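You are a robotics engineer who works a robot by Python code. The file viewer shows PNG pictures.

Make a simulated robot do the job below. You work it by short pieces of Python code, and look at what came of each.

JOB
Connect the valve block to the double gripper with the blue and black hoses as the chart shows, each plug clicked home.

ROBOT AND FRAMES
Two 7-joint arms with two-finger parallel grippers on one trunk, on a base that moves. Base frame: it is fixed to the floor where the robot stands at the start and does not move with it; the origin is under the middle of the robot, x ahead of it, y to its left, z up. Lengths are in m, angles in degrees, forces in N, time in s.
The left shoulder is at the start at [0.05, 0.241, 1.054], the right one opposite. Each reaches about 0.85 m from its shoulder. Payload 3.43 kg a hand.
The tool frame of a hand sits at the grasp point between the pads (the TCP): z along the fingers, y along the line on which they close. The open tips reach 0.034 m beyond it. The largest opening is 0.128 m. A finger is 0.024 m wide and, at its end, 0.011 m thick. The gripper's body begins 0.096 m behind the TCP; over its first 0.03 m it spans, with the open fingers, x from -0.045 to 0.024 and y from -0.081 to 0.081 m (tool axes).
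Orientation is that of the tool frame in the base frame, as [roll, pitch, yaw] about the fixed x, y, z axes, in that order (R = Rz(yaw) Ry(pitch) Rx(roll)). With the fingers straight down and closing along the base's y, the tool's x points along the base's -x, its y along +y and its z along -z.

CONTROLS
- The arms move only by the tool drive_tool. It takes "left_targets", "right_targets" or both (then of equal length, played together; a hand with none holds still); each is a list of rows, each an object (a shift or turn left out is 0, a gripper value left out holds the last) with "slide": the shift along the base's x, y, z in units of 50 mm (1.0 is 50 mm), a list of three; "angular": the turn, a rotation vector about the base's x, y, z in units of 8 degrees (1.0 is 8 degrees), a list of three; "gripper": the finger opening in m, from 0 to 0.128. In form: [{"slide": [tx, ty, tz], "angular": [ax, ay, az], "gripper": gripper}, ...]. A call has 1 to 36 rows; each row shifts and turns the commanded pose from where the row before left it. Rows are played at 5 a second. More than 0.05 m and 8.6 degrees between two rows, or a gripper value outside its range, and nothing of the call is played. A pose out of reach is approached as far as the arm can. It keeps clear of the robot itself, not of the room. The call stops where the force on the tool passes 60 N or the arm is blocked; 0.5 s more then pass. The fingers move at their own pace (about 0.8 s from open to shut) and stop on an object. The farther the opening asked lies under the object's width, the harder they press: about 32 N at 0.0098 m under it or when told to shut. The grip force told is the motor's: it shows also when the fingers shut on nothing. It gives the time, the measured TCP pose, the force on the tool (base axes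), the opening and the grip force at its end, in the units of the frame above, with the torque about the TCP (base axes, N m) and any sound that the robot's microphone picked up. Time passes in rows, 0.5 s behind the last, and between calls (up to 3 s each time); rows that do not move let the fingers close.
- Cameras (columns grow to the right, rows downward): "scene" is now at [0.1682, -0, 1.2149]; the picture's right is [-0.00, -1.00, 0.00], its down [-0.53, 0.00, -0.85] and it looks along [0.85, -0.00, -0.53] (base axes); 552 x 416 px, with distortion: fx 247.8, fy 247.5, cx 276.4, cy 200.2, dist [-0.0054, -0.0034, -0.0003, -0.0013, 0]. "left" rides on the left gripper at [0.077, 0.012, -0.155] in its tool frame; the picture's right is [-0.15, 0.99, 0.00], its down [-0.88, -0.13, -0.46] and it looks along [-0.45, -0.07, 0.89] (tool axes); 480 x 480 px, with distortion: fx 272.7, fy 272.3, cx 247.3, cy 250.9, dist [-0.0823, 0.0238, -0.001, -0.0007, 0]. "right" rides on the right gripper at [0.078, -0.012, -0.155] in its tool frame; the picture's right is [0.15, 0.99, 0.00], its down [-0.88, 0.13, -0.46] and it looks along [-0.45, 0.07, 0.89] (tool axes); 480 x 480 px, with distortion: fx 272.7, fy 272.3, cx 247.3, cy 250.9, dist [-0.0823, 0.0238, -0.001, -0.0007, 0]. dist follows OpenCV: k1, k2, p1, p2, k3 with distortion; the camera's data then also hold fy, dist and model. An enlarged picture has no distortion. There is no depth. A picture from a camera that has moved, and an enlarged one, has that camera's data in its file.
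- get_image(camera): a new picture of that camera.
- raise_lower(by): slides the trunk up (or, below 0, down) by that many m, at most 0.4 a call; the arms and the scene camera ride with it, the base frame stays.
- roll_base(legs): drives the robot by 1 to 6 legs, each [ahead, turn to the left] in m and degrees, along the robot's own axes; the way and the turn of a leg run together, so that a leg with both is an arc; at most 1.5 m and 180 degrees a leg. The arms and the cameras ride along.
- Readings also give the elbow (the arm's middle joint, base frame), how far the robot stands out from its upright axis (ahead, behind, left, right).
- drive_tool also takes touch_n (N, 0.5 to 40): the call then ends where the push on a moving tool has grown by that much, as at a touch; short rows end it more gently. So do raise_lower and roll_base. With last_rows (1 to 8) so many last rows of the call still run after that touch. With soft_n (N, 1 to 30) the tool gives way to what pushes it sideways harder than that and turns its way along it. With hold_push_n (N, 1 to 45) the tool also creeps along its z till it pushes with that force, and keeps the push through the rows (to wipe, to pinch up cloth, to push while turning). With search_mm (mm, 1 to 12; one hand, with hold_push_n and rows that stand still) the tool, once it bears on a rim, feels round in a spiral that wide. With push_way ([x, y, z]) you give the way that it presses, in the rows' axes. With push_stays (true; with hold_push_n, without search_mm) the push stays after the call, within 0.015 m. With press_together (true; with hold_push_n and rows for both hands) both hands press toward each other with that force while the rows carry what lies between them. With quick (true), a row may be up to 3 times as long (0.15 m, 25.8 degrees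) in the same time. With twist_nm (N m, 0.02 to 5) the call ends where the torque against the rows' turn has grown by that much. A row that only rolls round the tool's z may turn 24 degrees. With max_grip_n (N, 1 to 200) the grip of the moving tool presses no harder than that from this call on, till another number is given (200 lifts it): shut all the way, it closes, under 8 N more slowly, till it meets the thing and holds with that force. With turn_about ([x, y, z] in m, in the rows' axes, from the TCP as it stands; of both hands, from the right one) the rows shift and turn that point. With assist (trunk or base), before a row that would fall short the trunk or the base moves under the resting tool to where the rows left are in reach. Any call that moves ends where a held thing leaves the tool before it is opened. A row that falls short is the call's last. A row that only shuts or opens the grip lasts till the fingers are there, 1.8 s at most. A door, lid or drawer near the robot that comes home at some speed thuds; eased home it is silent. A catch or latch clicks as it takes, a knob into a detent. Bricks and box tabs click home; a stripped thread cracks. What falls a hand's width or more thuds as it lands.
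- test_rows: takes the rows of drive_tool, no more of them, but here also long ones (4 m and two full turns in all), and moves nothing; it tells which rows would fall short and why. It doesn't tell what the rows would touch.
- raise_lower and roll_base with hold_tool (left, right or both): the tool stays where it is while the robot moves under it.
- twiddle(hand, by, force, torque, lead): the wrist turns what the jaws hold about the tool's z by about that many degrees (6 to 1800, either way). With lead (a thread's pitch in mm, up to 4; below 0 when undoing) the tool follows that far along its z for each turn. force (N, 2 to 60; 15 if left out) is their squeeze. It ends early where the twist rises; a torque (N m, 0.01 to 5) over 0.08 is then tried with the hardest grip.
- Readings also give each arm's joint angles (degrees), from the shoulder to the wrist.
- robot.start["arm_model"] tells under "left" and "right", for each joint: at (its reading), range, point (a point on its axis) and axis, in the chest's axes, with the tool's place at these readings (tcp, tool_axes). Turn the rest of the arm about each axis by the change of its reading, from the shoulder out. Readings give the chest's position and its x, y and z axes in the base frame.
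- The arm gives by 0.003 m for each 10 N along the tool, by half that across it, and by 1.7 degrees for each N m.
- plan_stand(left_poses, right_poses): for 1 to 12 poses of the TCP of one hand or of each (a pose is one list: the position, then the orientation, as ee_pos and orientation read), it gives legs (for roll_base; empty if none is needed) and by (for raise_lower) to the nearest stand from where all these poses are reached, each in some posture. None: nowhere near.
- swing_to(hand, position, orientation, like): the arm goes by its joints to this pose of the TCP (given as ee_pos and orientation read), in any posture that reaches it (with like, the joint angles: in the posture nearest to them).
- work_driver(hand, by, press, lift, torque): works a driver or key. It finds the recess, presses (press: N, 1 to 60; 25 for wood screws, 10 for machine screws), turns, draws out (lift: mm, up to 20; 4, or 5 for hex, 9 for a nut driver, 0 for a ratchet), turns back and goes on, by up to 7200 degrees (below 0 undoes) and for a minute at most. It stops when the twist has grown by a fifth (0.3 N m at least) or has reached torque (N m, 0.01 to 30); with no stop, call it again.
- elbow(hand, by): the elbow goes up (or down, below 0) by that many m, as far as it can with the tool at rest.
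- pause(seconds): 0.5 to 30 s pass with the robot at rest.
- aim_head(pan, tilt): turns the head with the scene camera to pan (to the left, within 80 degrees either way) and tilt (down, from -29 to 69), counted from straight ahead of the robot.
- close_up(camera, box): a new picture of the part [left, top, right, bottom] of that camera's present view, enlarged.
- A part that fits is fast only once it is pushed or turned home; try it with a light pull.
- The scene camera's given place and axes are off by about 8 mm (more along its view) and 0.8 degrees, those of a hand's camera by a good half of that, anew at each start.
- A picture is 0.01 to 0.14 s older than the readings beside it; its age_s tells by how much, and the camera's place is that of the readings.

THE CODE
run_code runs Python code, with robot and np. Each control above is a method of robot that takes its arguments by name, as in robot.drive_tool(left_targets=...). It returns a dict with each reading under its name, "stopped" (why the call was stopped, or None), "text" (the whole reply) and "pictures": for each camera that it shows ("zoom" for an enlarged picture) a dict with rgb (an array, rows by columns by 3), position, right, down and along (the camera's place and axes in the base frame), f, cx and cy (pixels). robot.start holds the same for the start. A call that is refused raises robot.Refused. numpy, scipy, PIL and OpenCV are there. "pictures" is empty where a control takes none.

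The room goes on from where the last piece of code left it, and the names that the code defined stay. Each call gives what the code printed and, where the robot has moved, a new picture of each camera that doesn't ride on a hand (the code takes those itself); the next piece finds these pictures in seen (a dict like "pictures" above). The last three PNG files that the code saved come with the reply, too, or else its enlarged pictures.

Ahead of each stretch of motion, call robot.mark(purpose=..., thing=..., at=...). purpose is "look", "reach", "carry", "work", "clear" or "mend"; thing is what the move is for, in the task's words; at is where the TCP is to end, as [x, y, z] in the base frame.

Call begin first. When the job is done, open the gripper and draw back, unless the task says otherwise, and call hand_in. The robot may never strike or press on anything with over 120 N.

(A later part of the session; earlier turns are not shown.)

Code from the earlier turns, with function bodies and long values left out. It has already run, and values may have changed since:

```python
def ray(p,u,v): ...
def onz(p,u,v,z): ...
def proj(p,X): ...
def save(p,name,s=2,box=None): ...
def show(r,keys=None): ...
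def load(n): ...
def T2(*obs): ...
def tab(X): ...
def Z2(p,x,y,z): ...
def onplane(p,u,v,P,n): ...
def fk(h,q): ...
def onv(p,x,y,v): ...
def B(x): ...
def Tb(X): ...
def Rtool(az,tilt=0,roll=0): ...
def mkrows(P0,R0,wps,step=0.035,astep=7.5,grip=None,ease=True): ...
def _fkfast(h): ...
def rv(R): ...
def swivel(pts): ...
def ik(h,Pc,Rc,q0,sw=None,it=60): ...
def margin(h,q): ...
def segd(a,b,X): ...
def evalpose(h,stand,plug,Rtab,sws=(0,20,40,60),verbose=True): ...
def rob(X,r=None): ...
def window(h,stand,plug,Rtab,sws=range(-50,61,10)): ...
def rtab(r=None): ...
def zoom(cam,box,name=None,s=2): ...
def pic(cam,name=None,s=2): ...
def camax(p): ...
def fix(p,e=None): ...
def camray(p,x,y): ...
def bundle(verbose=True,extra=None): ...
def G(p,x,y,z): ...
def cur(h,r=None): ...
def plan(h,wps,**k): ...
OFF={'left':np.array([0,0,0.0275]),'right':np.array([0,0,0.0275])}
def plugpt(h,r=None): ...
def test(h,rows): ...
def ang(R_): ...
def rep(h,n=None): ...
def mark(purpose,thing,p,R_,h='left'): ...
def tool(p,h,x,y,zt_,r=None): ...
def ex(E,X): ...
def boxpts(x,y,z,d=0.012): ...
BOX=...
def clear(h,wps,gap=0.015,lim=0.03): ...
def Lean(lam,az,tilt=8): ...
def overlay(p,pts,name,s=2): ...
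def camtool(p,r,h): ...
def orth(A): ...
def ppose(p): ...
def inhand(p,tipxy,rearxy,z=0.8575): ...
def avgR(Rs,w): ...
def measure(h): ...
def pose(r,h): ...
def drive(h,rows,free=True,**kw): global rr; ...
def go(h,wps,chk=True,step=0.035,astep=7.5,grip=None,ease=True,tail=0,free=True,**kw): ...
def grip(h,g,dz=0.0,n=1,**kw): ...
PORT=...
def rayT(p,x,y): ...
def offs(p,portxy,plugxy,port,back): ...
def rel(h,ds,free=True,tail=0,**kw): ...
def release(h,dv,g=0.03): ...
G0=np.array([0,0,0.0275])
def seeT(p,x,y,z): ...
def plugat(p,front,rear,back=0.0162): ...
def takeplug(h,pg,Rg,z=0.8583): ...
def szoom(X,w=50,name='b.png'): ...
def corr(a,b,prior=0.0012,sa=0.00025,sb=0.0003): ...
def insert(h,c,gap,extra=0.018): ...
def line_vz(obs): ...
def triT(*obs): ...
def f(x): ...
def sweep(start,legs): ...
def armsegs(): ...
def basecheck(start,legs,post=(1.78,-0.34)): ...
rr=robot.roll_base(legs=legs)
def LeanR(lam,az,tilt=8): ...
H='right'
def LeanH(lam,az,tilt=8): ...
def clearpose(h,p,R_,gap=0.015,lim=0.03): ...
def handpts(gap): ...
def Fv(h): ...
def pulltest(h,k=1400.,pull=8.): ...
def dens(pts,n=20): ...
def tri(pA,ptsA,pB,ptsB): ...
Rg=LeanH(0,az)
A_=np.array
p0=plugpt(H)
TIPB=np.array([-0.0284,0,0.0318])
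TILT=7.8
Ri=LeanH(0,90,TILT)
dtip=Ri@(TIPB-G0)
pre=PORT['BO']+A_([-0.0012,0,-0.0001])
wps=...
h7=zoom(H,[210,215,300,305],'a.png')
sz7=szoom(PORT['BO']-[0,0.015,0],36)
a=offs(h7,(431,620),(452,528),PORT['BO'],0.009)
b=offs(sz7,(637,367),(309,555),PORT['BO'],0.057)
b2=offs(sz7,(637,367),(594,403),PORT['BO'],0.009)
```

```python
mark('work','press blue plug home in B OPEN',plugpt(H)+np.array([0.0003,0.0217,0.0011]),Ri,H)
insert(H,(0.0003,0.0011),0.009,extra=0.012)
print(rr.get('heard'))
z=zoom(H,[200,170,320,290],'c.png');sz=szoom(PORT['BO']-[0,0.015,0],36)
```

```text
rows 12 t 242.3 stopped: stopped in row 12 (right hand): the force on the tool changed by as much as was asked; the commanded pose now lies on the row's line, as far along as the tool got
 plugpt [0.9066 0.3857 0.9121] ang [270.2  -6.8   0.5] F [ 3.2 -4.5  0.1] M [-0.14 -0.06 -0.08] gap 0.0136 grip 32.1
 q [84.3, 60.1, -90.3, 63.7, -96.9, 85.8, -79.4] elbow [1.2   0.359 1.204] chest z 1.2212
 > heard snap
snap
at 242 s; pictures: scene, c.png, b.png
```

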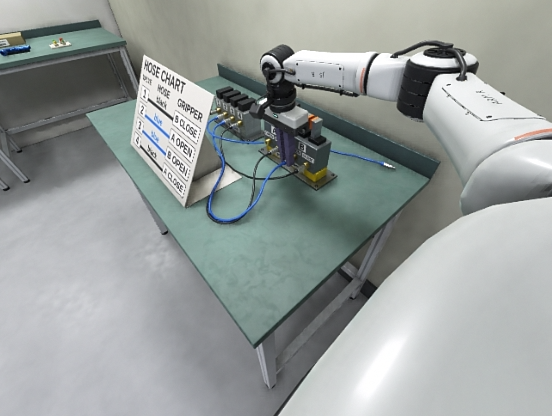

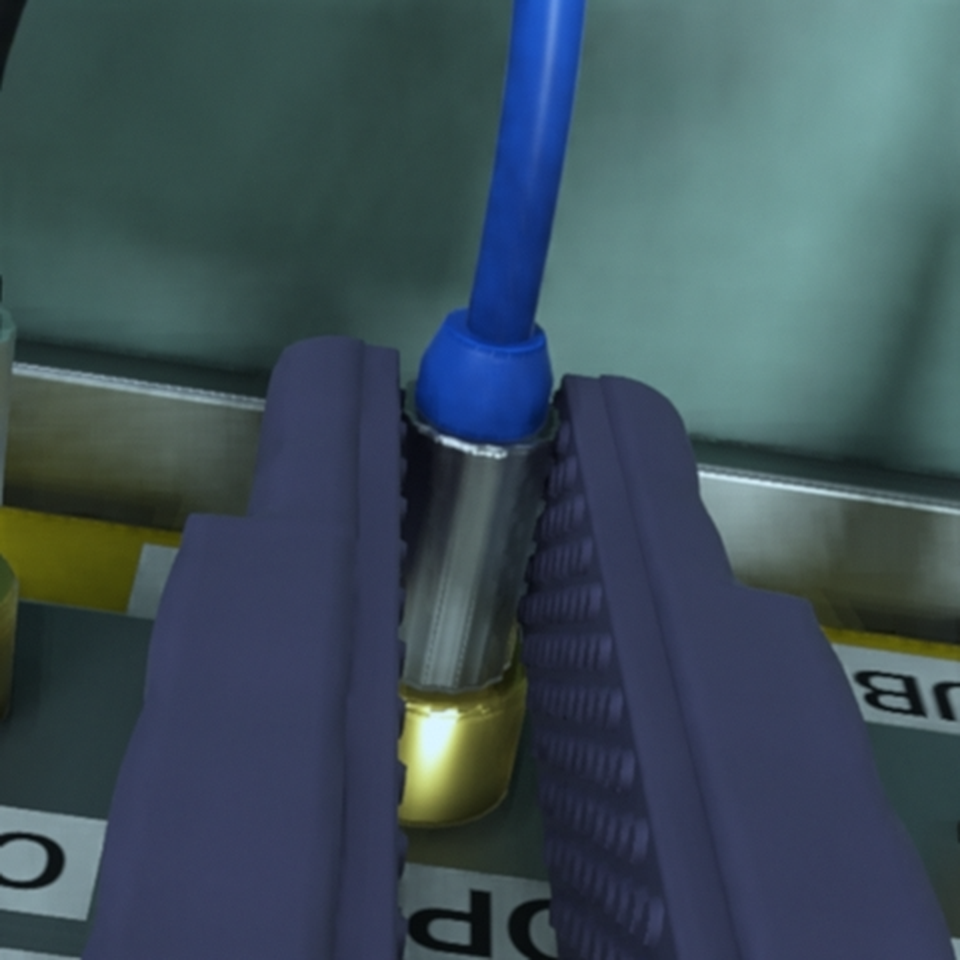

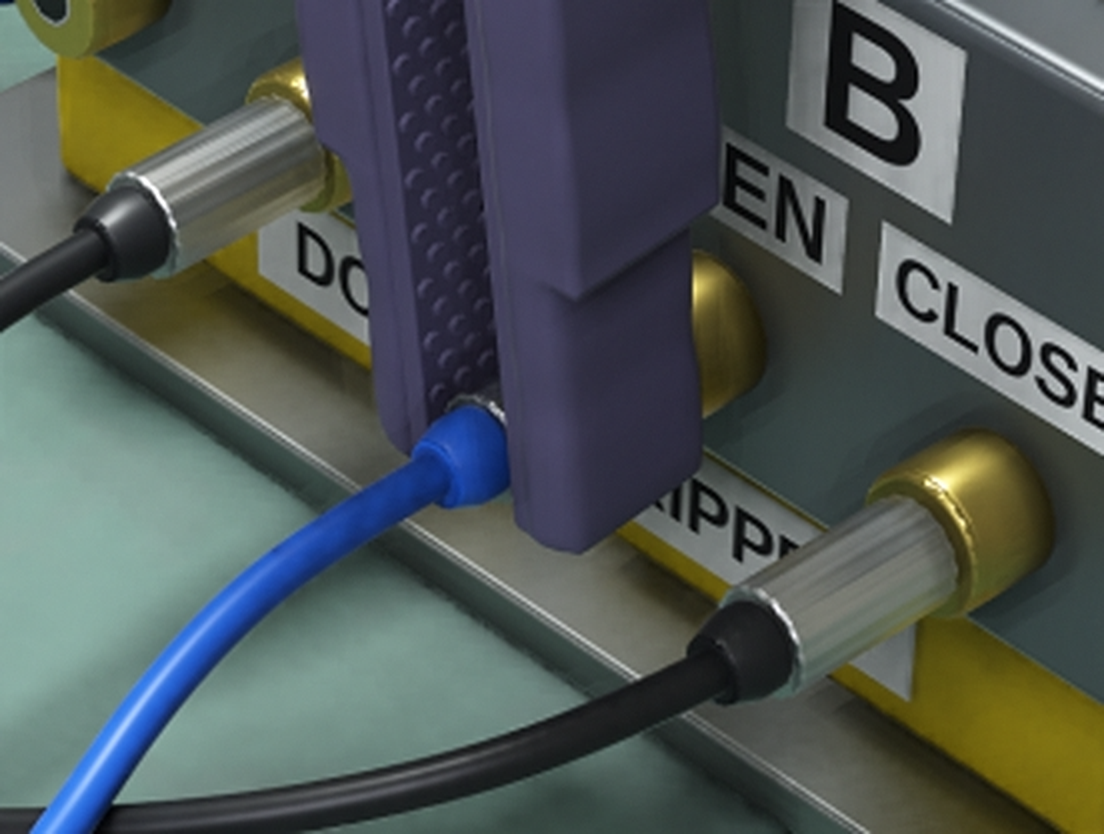

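```python
mark('work','light pull on the B OPEN plug',plugpt(H),Ri,H)
F=pulltest(H,pull=6.)
print(rr.get('heard'))
z=zoom(H,[200,170,320,290],'c.png')
sz=szoom((1.09,0.62,0.8575),50)
```

```text
rows 7 t 243.9 stopped: None
 plugpt [0.9059 0.3845 0.9117] ang [269.8  -8.5  -0.3] F [-2.3  8.2 -1.9] M [0.15 0.03 0.04] gap 0.0136 grip 31.8
 q [84.4, 60.7, -90.6, 66.3, -98.7, 85.5, -76.6] elbow [1.202 0.365 1.205] chest z 1.2225
 > left_mean force [-0.02, 0.14, 0.25]
 > right_mean force [3.34, 7.37, -1.38]
pull force [-1.   8.  -1.4]
None
at 244 s; pictures: scene, c.png, b.png
```

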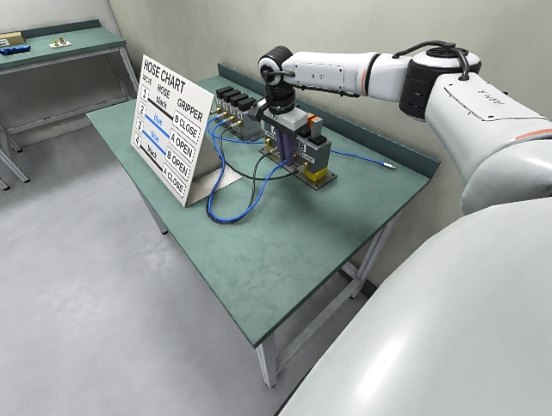

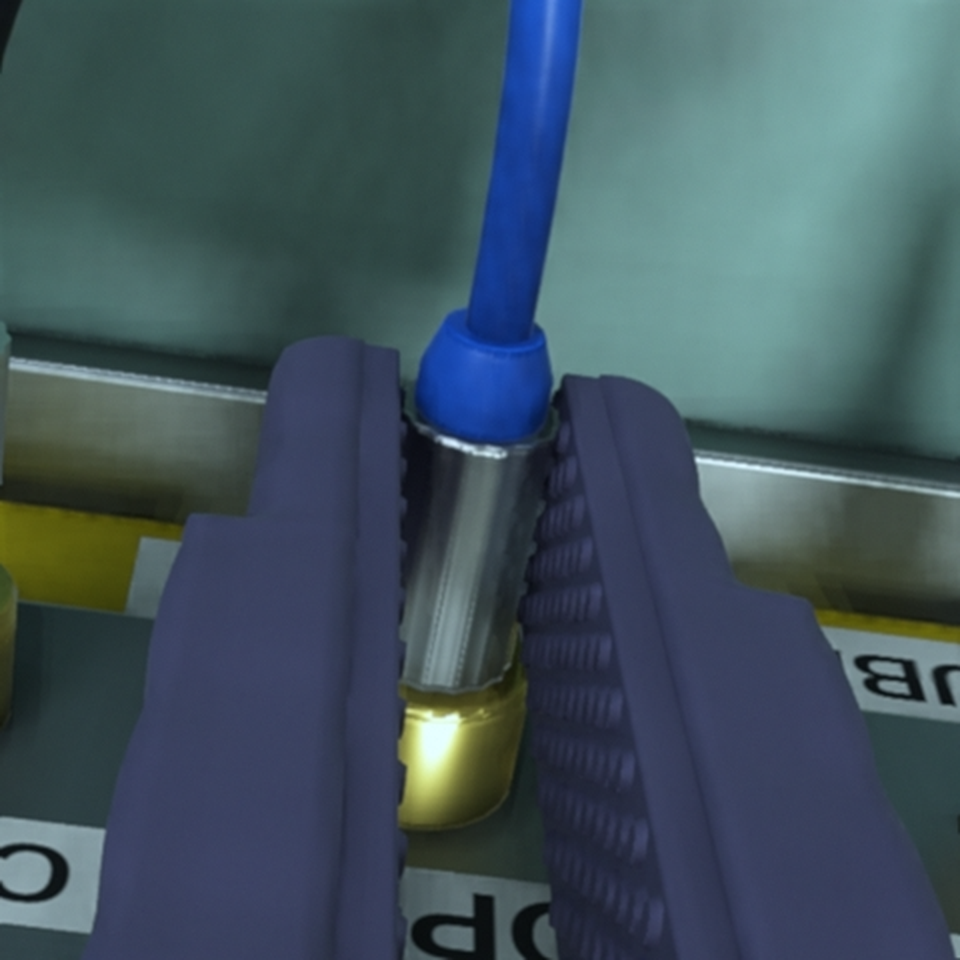

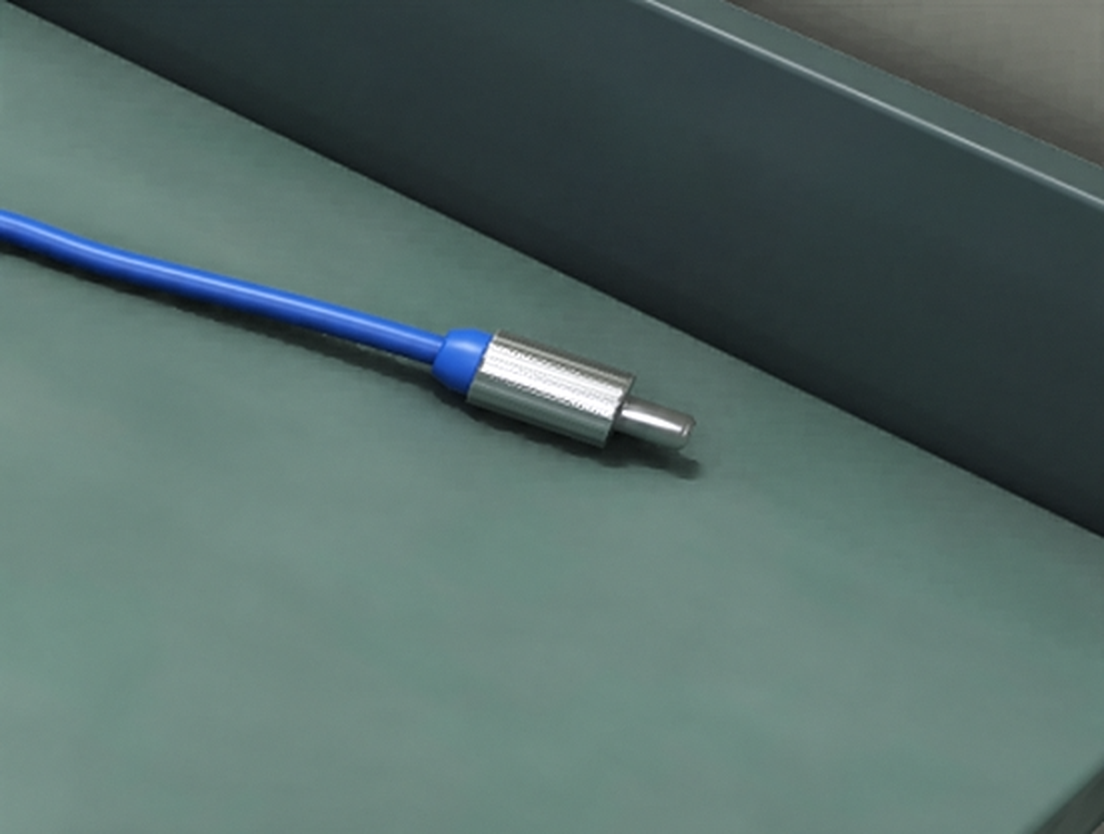

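```python
fr2=G(sz,620,410,0.8575);re2=G(sz,483,365,0.8575)
d=(fr2-re2)/np.linalg.norm(fr2-re2);print(np.degrees(np.arctan2(d[1],d[0])),fr2-0.0168*d)
print(BOX)
zw=zoom('scene',[320,250,410,320],'b.png')
zh=zoom('scene',[240,70,340,170],'c.png')
```

```text
15.214930248949837 [1.0815 0.628  0.8575]
{'valve': ([0.467, 0.3877, 0.85], [0.657, 0.456, 0.956]), 'sol': ([0.474, 0.392, 0.85], [0.65, 0.452, 0.98]), 'grip': ([0.763, 0.386, 0.85], [0.988, 0.458, 0.977]), 'jaws': ([0.795, 0.394, 0.85], [0.968, 0.425, 1.042]), 'wall': ([-1, 0.7, 0], [2, 1, 2]), 'splash': ([0, 0.677, 0.8], [1.2, 0.7, 0.911]), 'boss0': ([0.4815, 0.3737, 0.902], [0.5035, 0.39, 0.924]), 'boss1': ([0.528, 0.3737, 0.902], [0.55, 0.39, 0.924]), 'boss2': ([0.574, 0.3737, 0.902], [0.596, 0.39, 0.924]), 'boss3': ([0.62, 0.3737, 0.902], [0.642, 0.39, 0.924]), 'boss4': ([0.779, 0.3737, 0.902], [0.801, 0.39, 0.924]), 'boss5': ([0.829, 0.3737, 0.902], [0.851, 0.39, 0.924]), 'boss6': ([0.896, 0.3737, 0.902], [0.918, 0.39, 0.924]), 'boss7': ([0.946, 0.3737, 0.902], [0.968, 0.39, 0.924]), 'jawbase': ([0.775, 0.392, 0.85], [0.98, 0.435, 0.99])}
at 244 s; pictures: b.png, c.png
```

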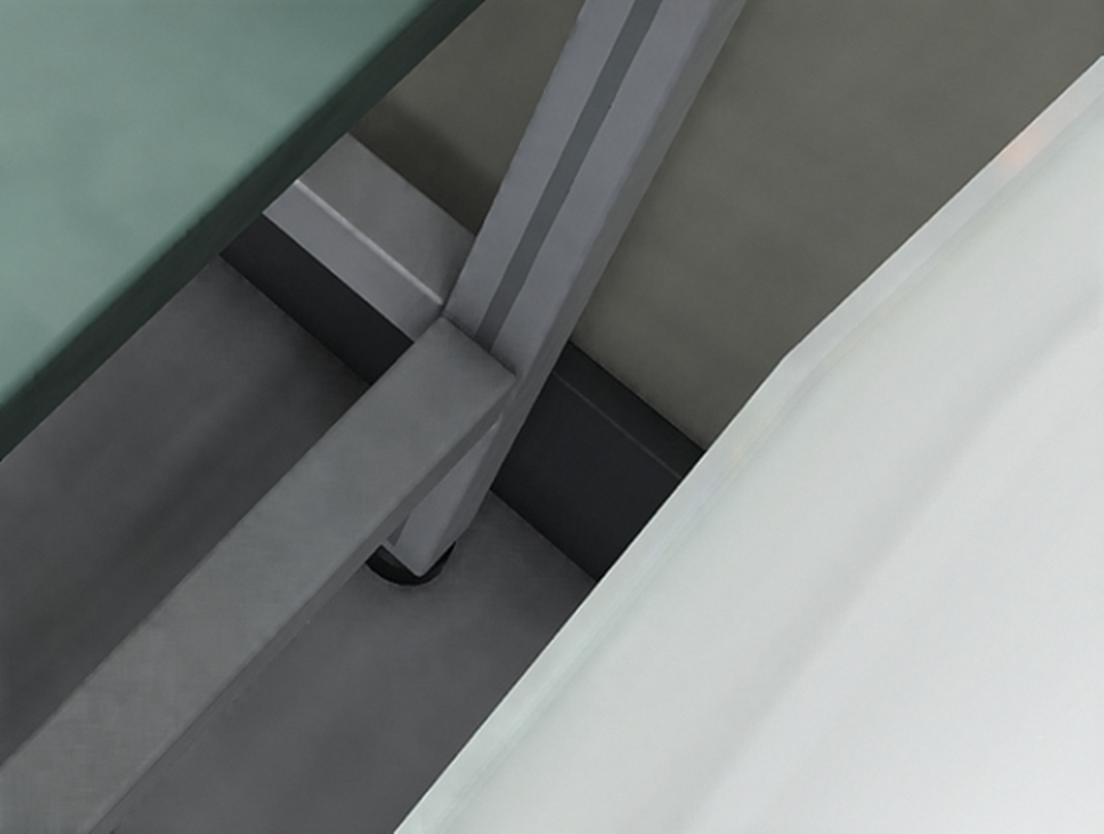

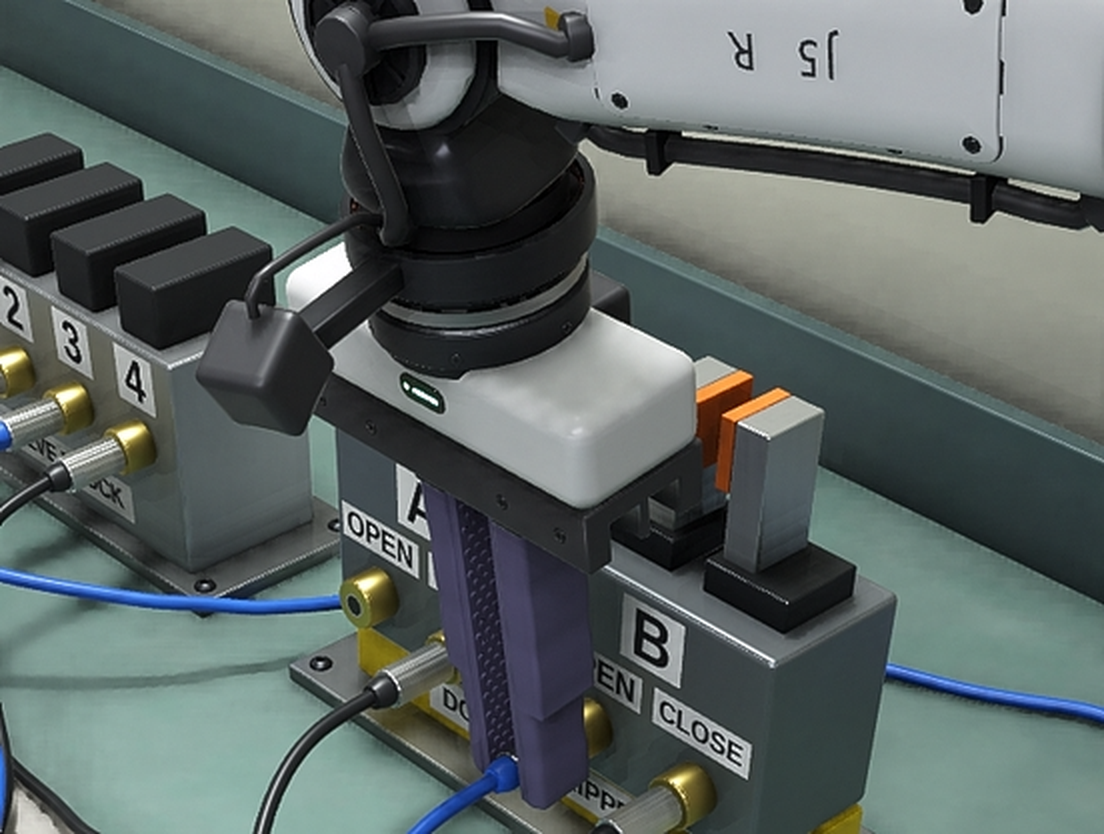

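```python
for q in [(492,489),(596,580),(222,259),(370,383)]: print(G(zw,*q,0.0).round(4))
o,d=rayT(zw,620,424);t=(G(zw,545,535,0.0)[1]-o[1])/d[1];X=o+t*d;print('skirt top',X, 'wall',G(zw,640,398,X[2]))
def handpts(gap):
    g=gap/2;F=[]
    for s_ in (1,-1):
        for (y0,y1,z0,z1) in ((g,g+.012,0,.034),(g,g+.018,-.096,0)):
            F.append(boxpts((-.012,.012),tuple(sorted((s_*y0,s_*y1))),(z0,z1),0.008))
    a=np.linspace(0,2*np.pi,20)
    W=np.array([[.045*np.cos(t),.045*np.sin(t),z] for t in a for z in np.linspace(-.28,-.145,10)])
    return dict(finger=np.vstack(F),body=boxpts((-.027,.027),(-.065,.065),(-.15,-.097)),plug=boxpts((-.045,-.027),(-.03,.03),(-.15,-.097)),wrist=W,cam=boxpts((.05,.12),(-.036,.036),(-.22,-.155)))
OFF[H]=G0.copy();p0=plugpt(H)
pf=A_([1.0822,0.628,0.8583]);azf=14
for roll in [0,-4,-6,-8]:
    Rf=Rtool(azf+180,-8,roll)
    wps=[(p0+[0,-0.008,0.035],Ri),(A_([0.96,0.325,0.985]),LeanH(0,82)),(A_([1.06,0.35,0.99]),LeanH(0,58)),(A_([1.11,0.47,0.97]),LeanH(0,28)),(pf+[0.005,-0.025,0.065],Rf),(pf+[0,-0.002,0.035],Rf),(pf+[0,0,-0.003],Rf)]
    print(roll,Rf[:,2].round(3),test(H,plan(H,wps))[:200]);clear(H,wps,gap=0.028)
```

```text
[1.174  0.6893 0.    ]
[1.2314 0.6889 0.    ]
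[ 1.0145  0.6878 -0.    ]
[1.1036 0.6895 0.    ]
skirt top [1.2073 0.6892 0.1202] wall [1.2062 0.706  0.1202]
0 [ 0.135  0.034 -0.99 ] right hand would fall short: row 18 (row 18: the arm is stretched; short by 0.009 m and 0.0 degrees; the last pose is in reach with the trunk moved by -0.05 m; with assist the robot looks for a place 
clear {('finger', 'grip'): (0.02, 0.02), ('finger', 'jaws'): (0.028, 0.02), ('finger', 'splash'): (0.016, 1.0), ('finger', 'boss6'): (0.008, 0.02), ('finger', 'boss7'): (0.016, 0.02), ('finger', 'jawbase'): (0.026, 0.02), ('body', 'wall'): (0.007, 1.0), ('plug', 'jaws'): (0.018, 0.02)}
-4 [ 0.118  0.101 -0.988] every row is in reach
clear {('finger', 'grip'): (0.02, 0.02), ('finger', 'jaws'): (0.028, 0.02), ('finger', 'splash'): (0.018, 1.0), ('finger', 'boss6'): (0.008, 0.02), ('finger', 'boss7'): (0.016, 0.02), ('finger', 'jawbase'): (0.026, 0.02), ('body', 'wall'): (0.015, 1.0), ('plug', 'jaws'): (0.018, 0.02)}
-6 [ 0.11   0.134 -0.985] every row is in reach
clear {('finger', 'grip'): (0.02, 0.02), ('finger', 'jaws'): (0.028, 0.02), ('finger', 'splash'): (0.019, 1.0), ('finger', 'boss6'): (0.008, 0.02), ('finger', 'boss7'): (0.016, 0.02), ('finger', 'jawbase'): (0.026, 0.02), ('body', 'wall'): (0.02, 1.0), ('plug', 'jaws'): (0.018, 0.02)}
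-8 [ 0.102  0.167 -0.981] every row is in reach
clear {('finger', 'grip'): (0.02, 0.02), ('finger', 'jaws'): (0.028, 0.02), ('finger', 'splash'): (0.02, 1.0), ('finger', 'boss6'): (0.008, 0.02), ('finger', 'boss7'): (0.016, 0.02), ('finger', 'jawbase'): (0.026, 0.02), ('body', 'wall'): (0.024, 1.0), ('plug', 'jaws'): (0.018, 0.02)}
at 244 s; pictures: scene
```

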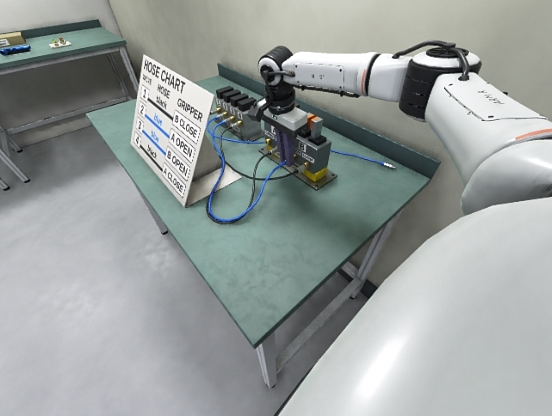

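```python
Rf=Rtool(azf+180,-8,-5)
mark('clear','blue hose plug in B OPEN',p0+[0,-0.008,0.035],Ri,H)
release(H,0.005,g=0.026)
p0=plugpt(H);w0=p0-0.035*Ri[:,2]+np.array([0,-0.003,0])
go(H,[(w0,Ri)],step=0.018,ease=False)
wps=[(A_([0.96,0.325,0.985]),LeanH(0,82)),(A_([1.06,0.35,0.99]),LeanH(0,58)),(A_([1.105,0.47,0.97]),LeanH(0,28)),(pf+[0.005,-0.028,0.065],Rf),(pf+[0,-0.003,0.035],Rf)]
mark('reach','blue hose plug (valve 2)',wps[-1][0],Rf,H)
go(H,wps,tail=1)
hz=zoom(H,[200,170,320,290],'c.png');pb=pic(H,'r.png',2);z1=szoom((0.78,0.28,0.89),120,'b.png')
```

```text
rows 3 t 245.3 stopped: None
 plugpt [0.9058 0.3563 0.9121] ang [269.9  -8.   -0.2] F [-0.2  1.1 -0.7] M [-0.02  0.03  0.  ] gap 0.0255 grip 0.0
 q [84.4, 60.6, -90.5, 65.6, -98.2, 85.5, -77.4] elbow [1.202 0.359 1.206] chest z 1.2222
 > left_mean force [-0.28, 0.03, -0.14]
 > right_mean force [0.5, 0.41, -0.41]
 dev from rows (mm) [ 0.4 -1.7 -0.3] [-0.16 -0.26  0.34]
rows 2 t 246.9 stopped: None
 plugpt [0.906  0.3477 0.9466] ang [270.2  -7.7   0.1] F [-0.6 -0.7 -0.9] M [0.01 0.01 0.  ] gap 0.0255 grip 0.0
 q [87.8, 60.6, -89.2, 67.0, -98.0, 90.5, -77.2] elbow [1.202 0.358 1.215] chest z 1.2222
 dev from rows (mm) [ 0.5  1.3 -0. ] [-0.07 -0.13 -0.16]
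rows 17 t 250.6 stopped: None
 plugpt [1.0824 0.6256 0.8933] ang [193.9  -8.   -5. ] F [-0.2  0.3 -0.2] M [-0.    0.02  0.01] gap 0.0255 grip 0.1
 q [79.2, 77.3, -94.5, 36.2, -88.7, 81.0, -47.3] elbow [1.283 0.41  1.206] chest z 1.2236
at 251 s; pictures: scene, c.png, r.png, b.png
```

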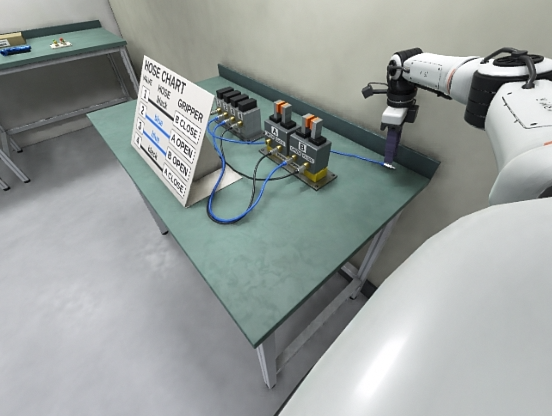

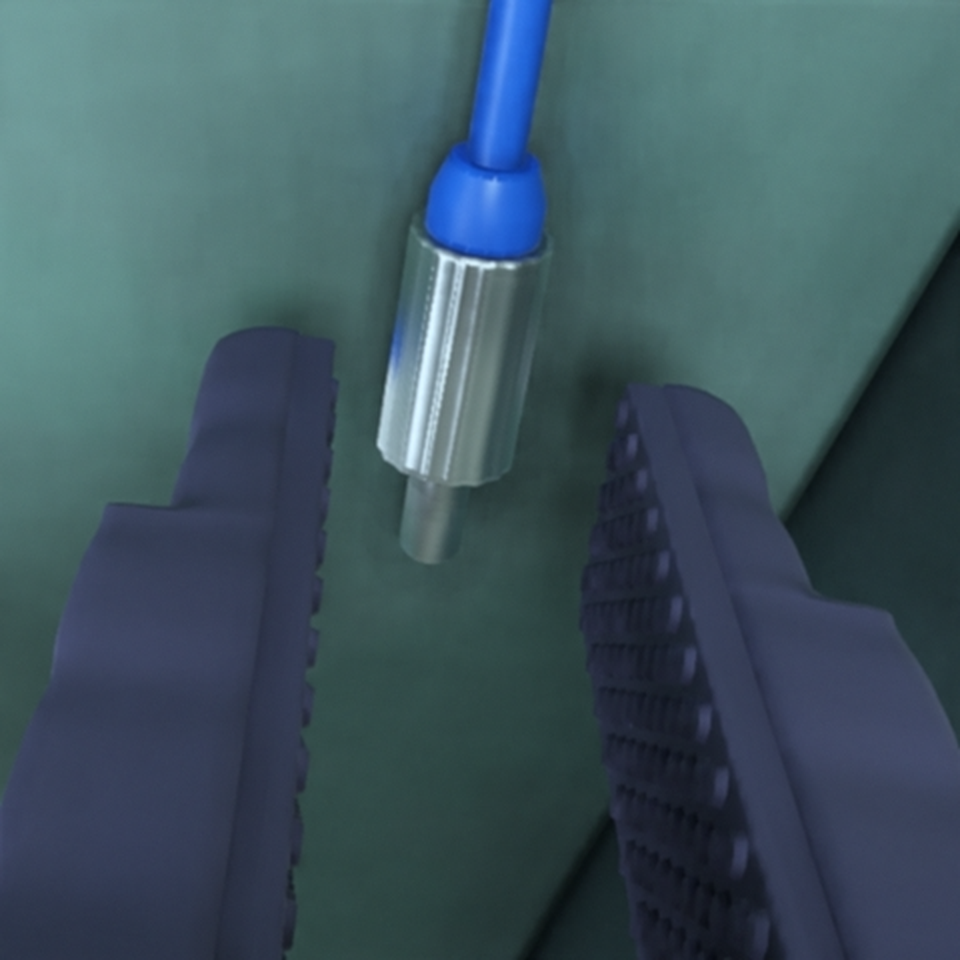

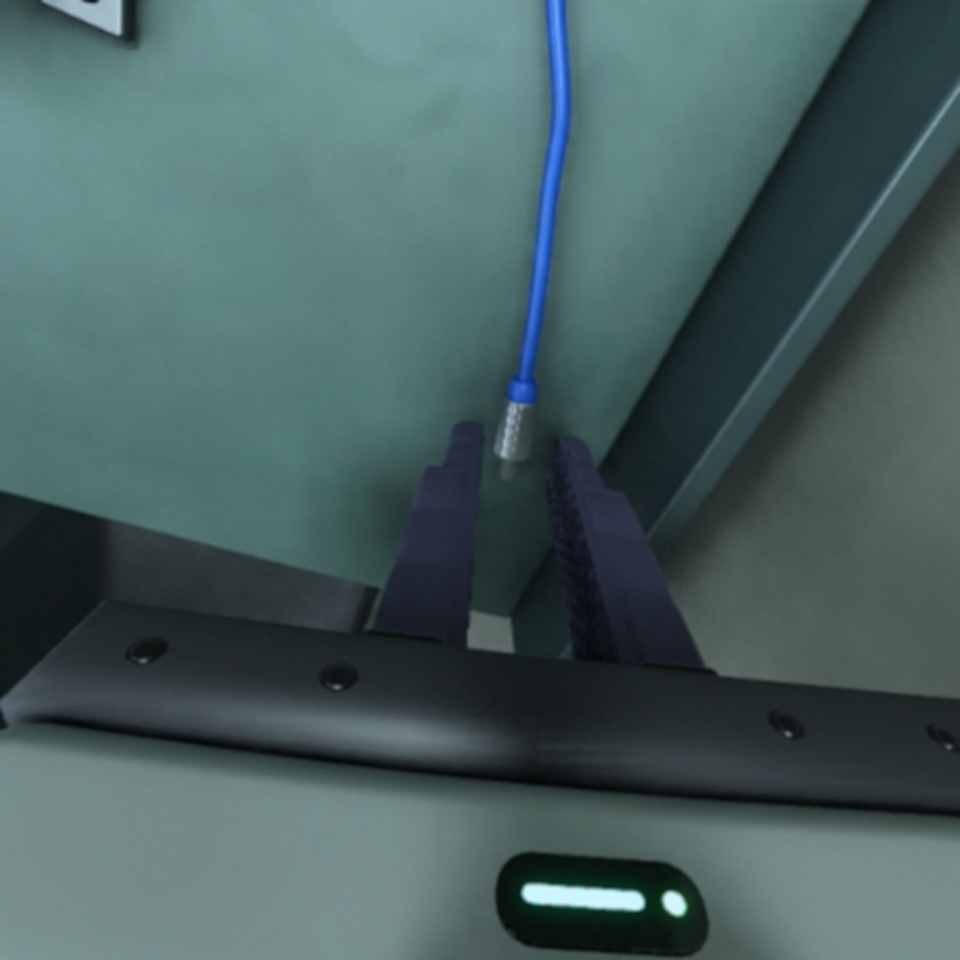

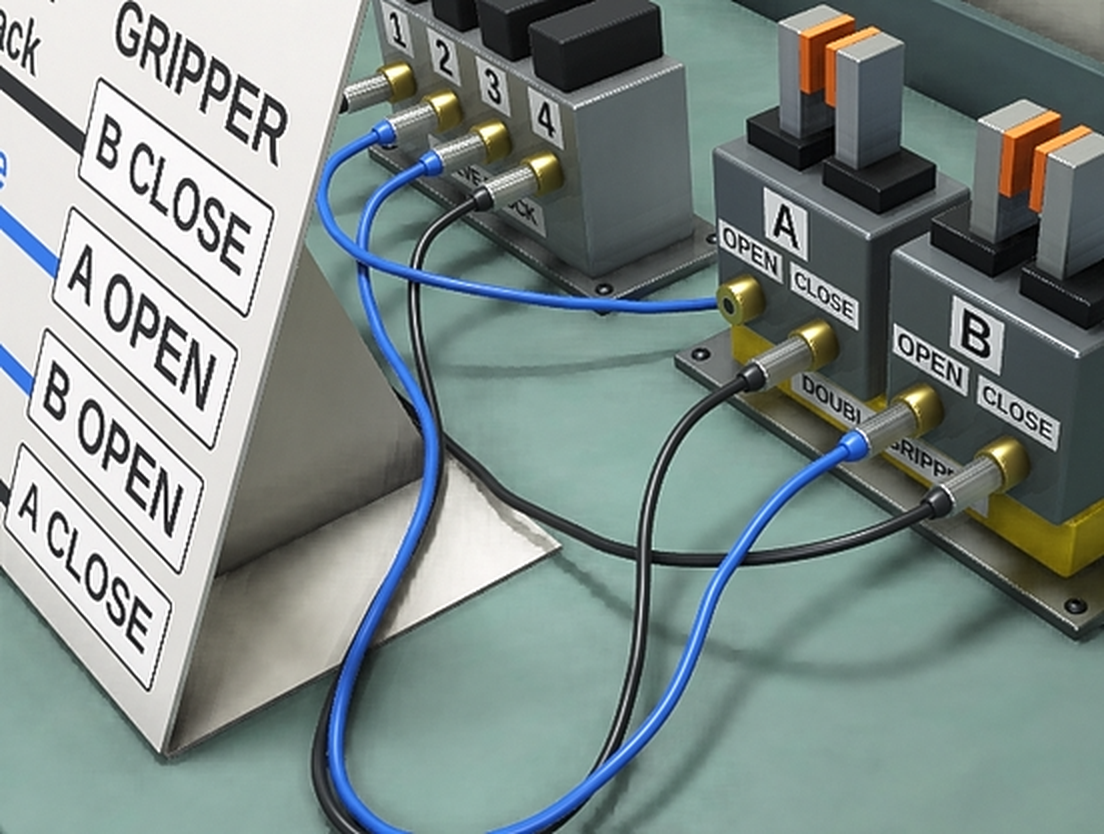

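```python
pg,az=plugat(hz,(444,455),(482,231),back=0.0168);print(pg,az)
assert np.linalg.norm(pg[:2]-pf[:2])<0.004 and abs(az-azf)<5
Rf=Rtool(az+180,-8,-5)
mark('reach','blue hose plug (valve 2)',[pg[0],pg[1],0.8595],Rf,H)
takeplug(H,pg,Rf,z=0.8595)
grip(H,0.0,dz=0.0,n=4,free=False)
hz=zoom(H,[200,170,320,290],'c.png');sz=szoom(pg+[0,0,0.01],40)
```

```text
front [1.0962 0.6321 0.8575] len 0.0266 az 14.686547723008397
[1.0799 0.6278 0.8575] 14.686547723008397
 dev from rows (mm) [-0.8 -0.  -0.4] [-0.02 -0.19 -0.06]
rows 3 t 251.4 stopped: None
 plugpt [1.0796 0.6278 0.8643] ang [194.7  -8.1  -5. ] F [ 0.4  0.6 -1. ] M [-0.04 -0.    0.01] gap 0.0255 grip 0.0
 q [73.7, 73.7, -94.4, 30.6, -84.4, 77.2, -50.3] elbow [1.266 0.399 1.192] chest z 1.2236
rows 5 t 252.8 stopped: stopped in row 5 (right hand): the force on the tool changed by as much as was asked; the commanded pose now lies on the row's line, as far along as the tool got
 plugpt [1.0789 0.6288 0.8603] ang [194.7  -8.1  -4.9] F [-0.8 -0.4  0.6] M [0.02 0.01 0.04] gap 0.0255 grip 0.0
 q [72.7, 72.9, -94.2, 29.0, -83.7, 76.7, -51.1] elbow [1.264 0.397 1.188] chest z 1.2235
rows 5 t 255.1 stopped: None
 plugpt [1.0799 0.6284 0.8602] ang [194.7  -8.1  -4.8] F [ 0.8 -0.7  0.2] M [-0.    0.02  0.02] gap 0.0135 grip 31.4
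 q [72.7, 72.9, -94.2, 29.0, -83.7, 76.7, -51.2] elbow [1.264 0.397 1.188] chest z 1.2236
 > left_mean force [-0.01, -0.09, 0.02]
 > right_mean force [-0.14, -0.08, 0.29]
at 255 s; pictures: scene, c.png, b.png
```

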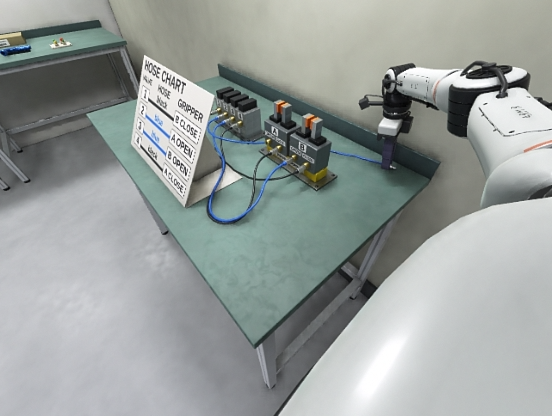

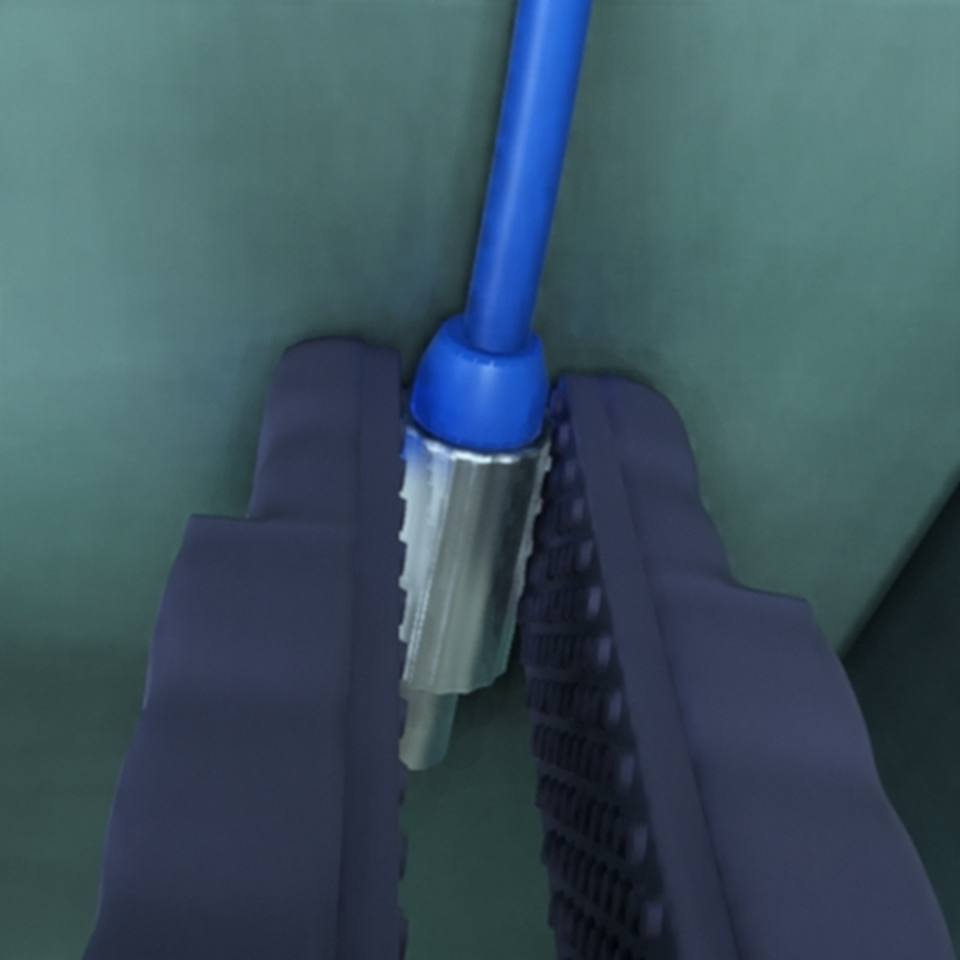

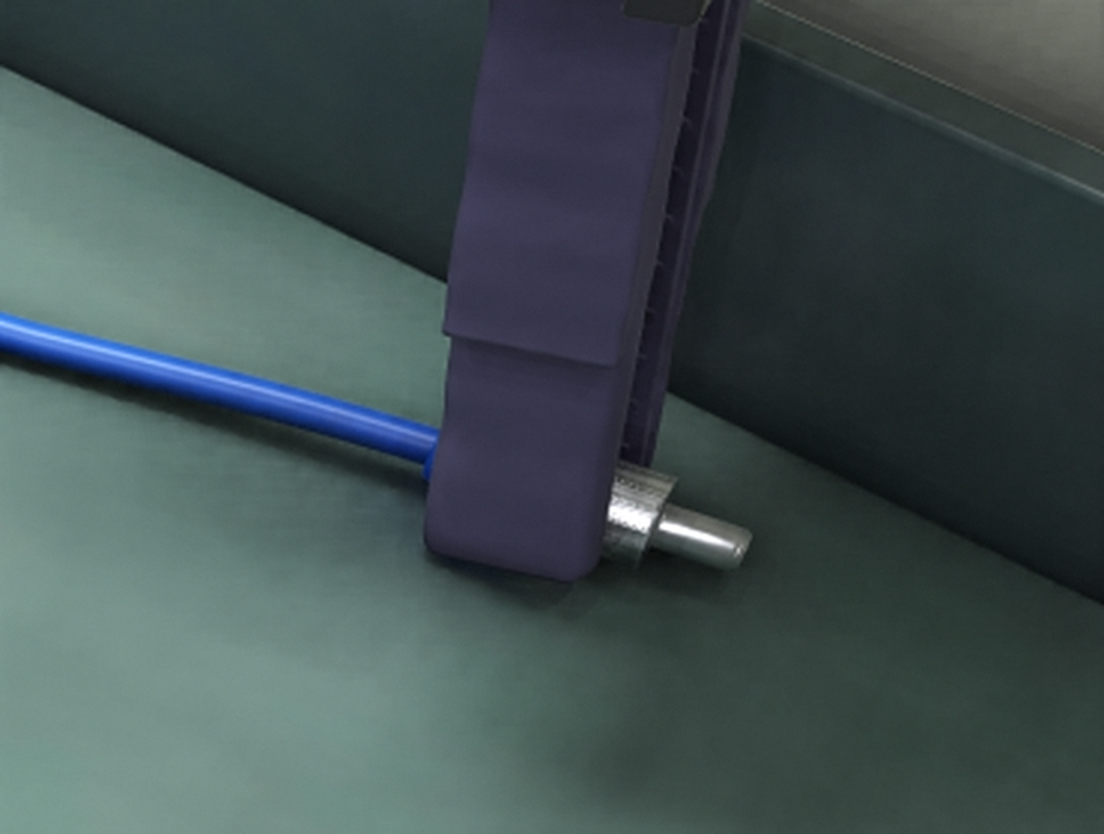

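```python
tip,ax,L=inhand(hz,(416,753),(477,424));print(tip,ax,L,np.degrees(np.arctan2(ax[2],-ax[0])))
TIPB=tip+A_([0.0007,-tip[1],-0.0003]);TILT=8.1
for i,k in enumerate(['AC','BO','BC']):
    BOX['plug'+k]=([PORT[k][0]-0.0075,0.338,0.903],[PORT[k][0]+0.0075,0.374,0.9185])
p0=plugpt(H)
up=[(p0+[-0.005,-0.008,0.03],Rf),(A_([1.03,0.55,1.06]),LeanH(10,10)),(A_([0.88,0.48,1.25]),LeanH(35,10)),(A_([0.80,0.37,1.30]),LeanH(38,14)),(A_([0.82,0.31,1.30]),LeanH(38,14))]
for lam in [18,22,26,30]:
    Ri=LeanH(lam,90,TILT);dtip=Ri@(TIPB-G0);pre=PORT['AO']+A_([-0.0014,0,0.0002])
    dn=[(A_([0.94,0.29,1.22]),LeanH(28,12)),(A_([1.05,0.25,1.05]),LeanH(10,12)),(A_([1.02,0.225,0.985]),LeanH(5,45)),(A_([0.91,0.28,0.975]),LeanH(lam-8,80)),(pre-dtip+[0.012,-0.016,0.03],Ri),(pre-dtip+[0,-0.007,0],Ri)]
    print(lam,len(plan(H,up+dn)),test(H,plan(H,up+dn,step=0.045,astep=8.4,ease=False)[:36])[:150]);clear(H,up+dn+[(pre-dtip+[0,0.0127,0],Ri)],gap=0.0135)
```

```text
[-0.0303 -0.0002  0.0345] [-0.9902  0.0066  0.1397] 0.03819129661989439 8.032918364709568
18 44 every row is in reach
clear {('finger', 'grip'): (0.016, 1.0), ('finger', 'jaws'): (0.024, 1.0), ('finger', 'splash'): (0.028, 0.01), ('finger', 'boss4'): (0.004, 1.0), ('finger', 'boss5'): (0.014, 1.0), ('finger', 'jawbase'): (0.022, 1.0), ('finger', 'plugAC'): (0.016, 1.0), ('body', 'jaws'): (0.028, 1.0), ('body', 'wall'): (0.02, 0.01), ('plug', 'jaws'): (0.01, 1.0), ('cam', 'chart'): (0.003, 0.99)}
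22 44 every row is in reach
clear {('finger', 'grip'): (0.016, 1.0), ('finger', 'jaws'): (0.024, 1.0), ('finger', 'splash'): (0.028, 0.01), ('finger', 'boss4'): (0.004, 1.0), ('finger', 'boss5'): (0.012, 1.0), ('finger', 'jawbase'): (0.022, 1.0), ('finger', 'plugAC'): (0.014, 1.0), ('body', 'jaws'): (0.028, 1.0), ('body', 'wall'): (0.02, 0.01), ('plug', 'jaws'): (0.01, 1.0), ('cam', 'chart'): (0.004, 0.99)}
26 44 every row is in reach
clear {('finger', 'grip'): (0.016, 1.0), ('finger', 'jaws'): (0.024, 1.0), ('finger', 'splash'): (0.028, 0.01), ('finger', 'boss4'): (0.004, 1.0), ('finger', 'boss5'): (0.011, 1.0), ('finger', 'jawbase'): (0.022, 1.0), ('finger', 'plugAC'): (0.012, 1.0), ('body', 'jaws'): (0.028, 1.0), ('body', 'wall'): (0.02, 0.01), ('body', 'jawbase'): (0.028, 1.0), ('plug', 'jaws'): (0.01, 1.0), ('plug', 'jawbase'): (0.028, 1.0), ('cam', 'chart'): (0.014, 0.99)}
30 44 every row is in reach
clear {('finger', 'grip'): (0.016, 1.0), ('finger', 'jaws'): (0.024, 1.0), ('finger', 'splash'): (0.028, 0.01), ('finger', 'boss4'): (0.004, 1.0), ('finger', 'boss5'): (0.009, 1.0), ('finger', 'jawbase'): (0.022, 1.0), ('finger', 'plugAC'): (0.01, 1.0), ('body', 'grip'): (0.024, 1.0), ('body', 'jaws'): (0.028, 1.0), ('body', 'wall'): (0.02, 0.01), ('body', 'jawbase'): (0.026, 1.0), ('plug', 'jaws'): (0.01, 1.0), ('plug', 'jawbase'): (0.022, 1.0), ('wrist', 'jaws'): (0.026, 1.0), ('cam', 'chart'): (0.025, 0.99)}
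at 255 s; pictures: scene
```

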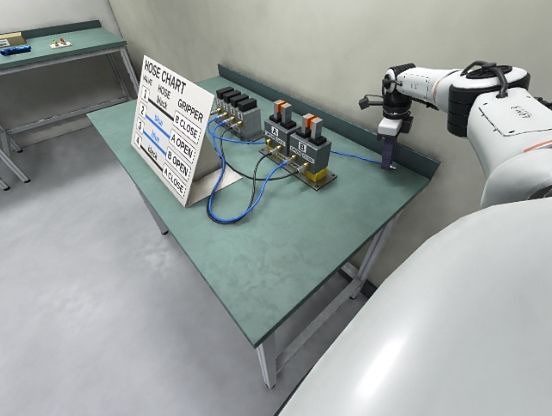

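```python
mark('carry','blue hose plug (valve 2) to A OPEN',up[-1][0],up[-1][1],H)
go(H,up)
z1=szoom((0.72,0.33,1.02),150,'b.png');pb=pic(H,'r.png',2);hz=zoom(H,[200,170,320,290],'c.png')
```

```text
dev from rows (mm) [ 0.8 -1.6  0.5] [ 0.04  0.11 -0.04]
rows 21 t 259.7 stopped: None
 plugpt [0.8203 0.3093 1.3002] ang [191.1  29.2  -8.6] F [-0.8  0.8 -0.6] M [-0.   -0.01 -0.03] gap 0.0135 grip 32.2
 q [119.0, 47.1, -74.3, 49.3, -105.9, 100.9, -8.0] elbow [1.181 0.314 1.334] chest z 1.2212
at 260 s; pictures: scene, b.png, r.png, c.png
```

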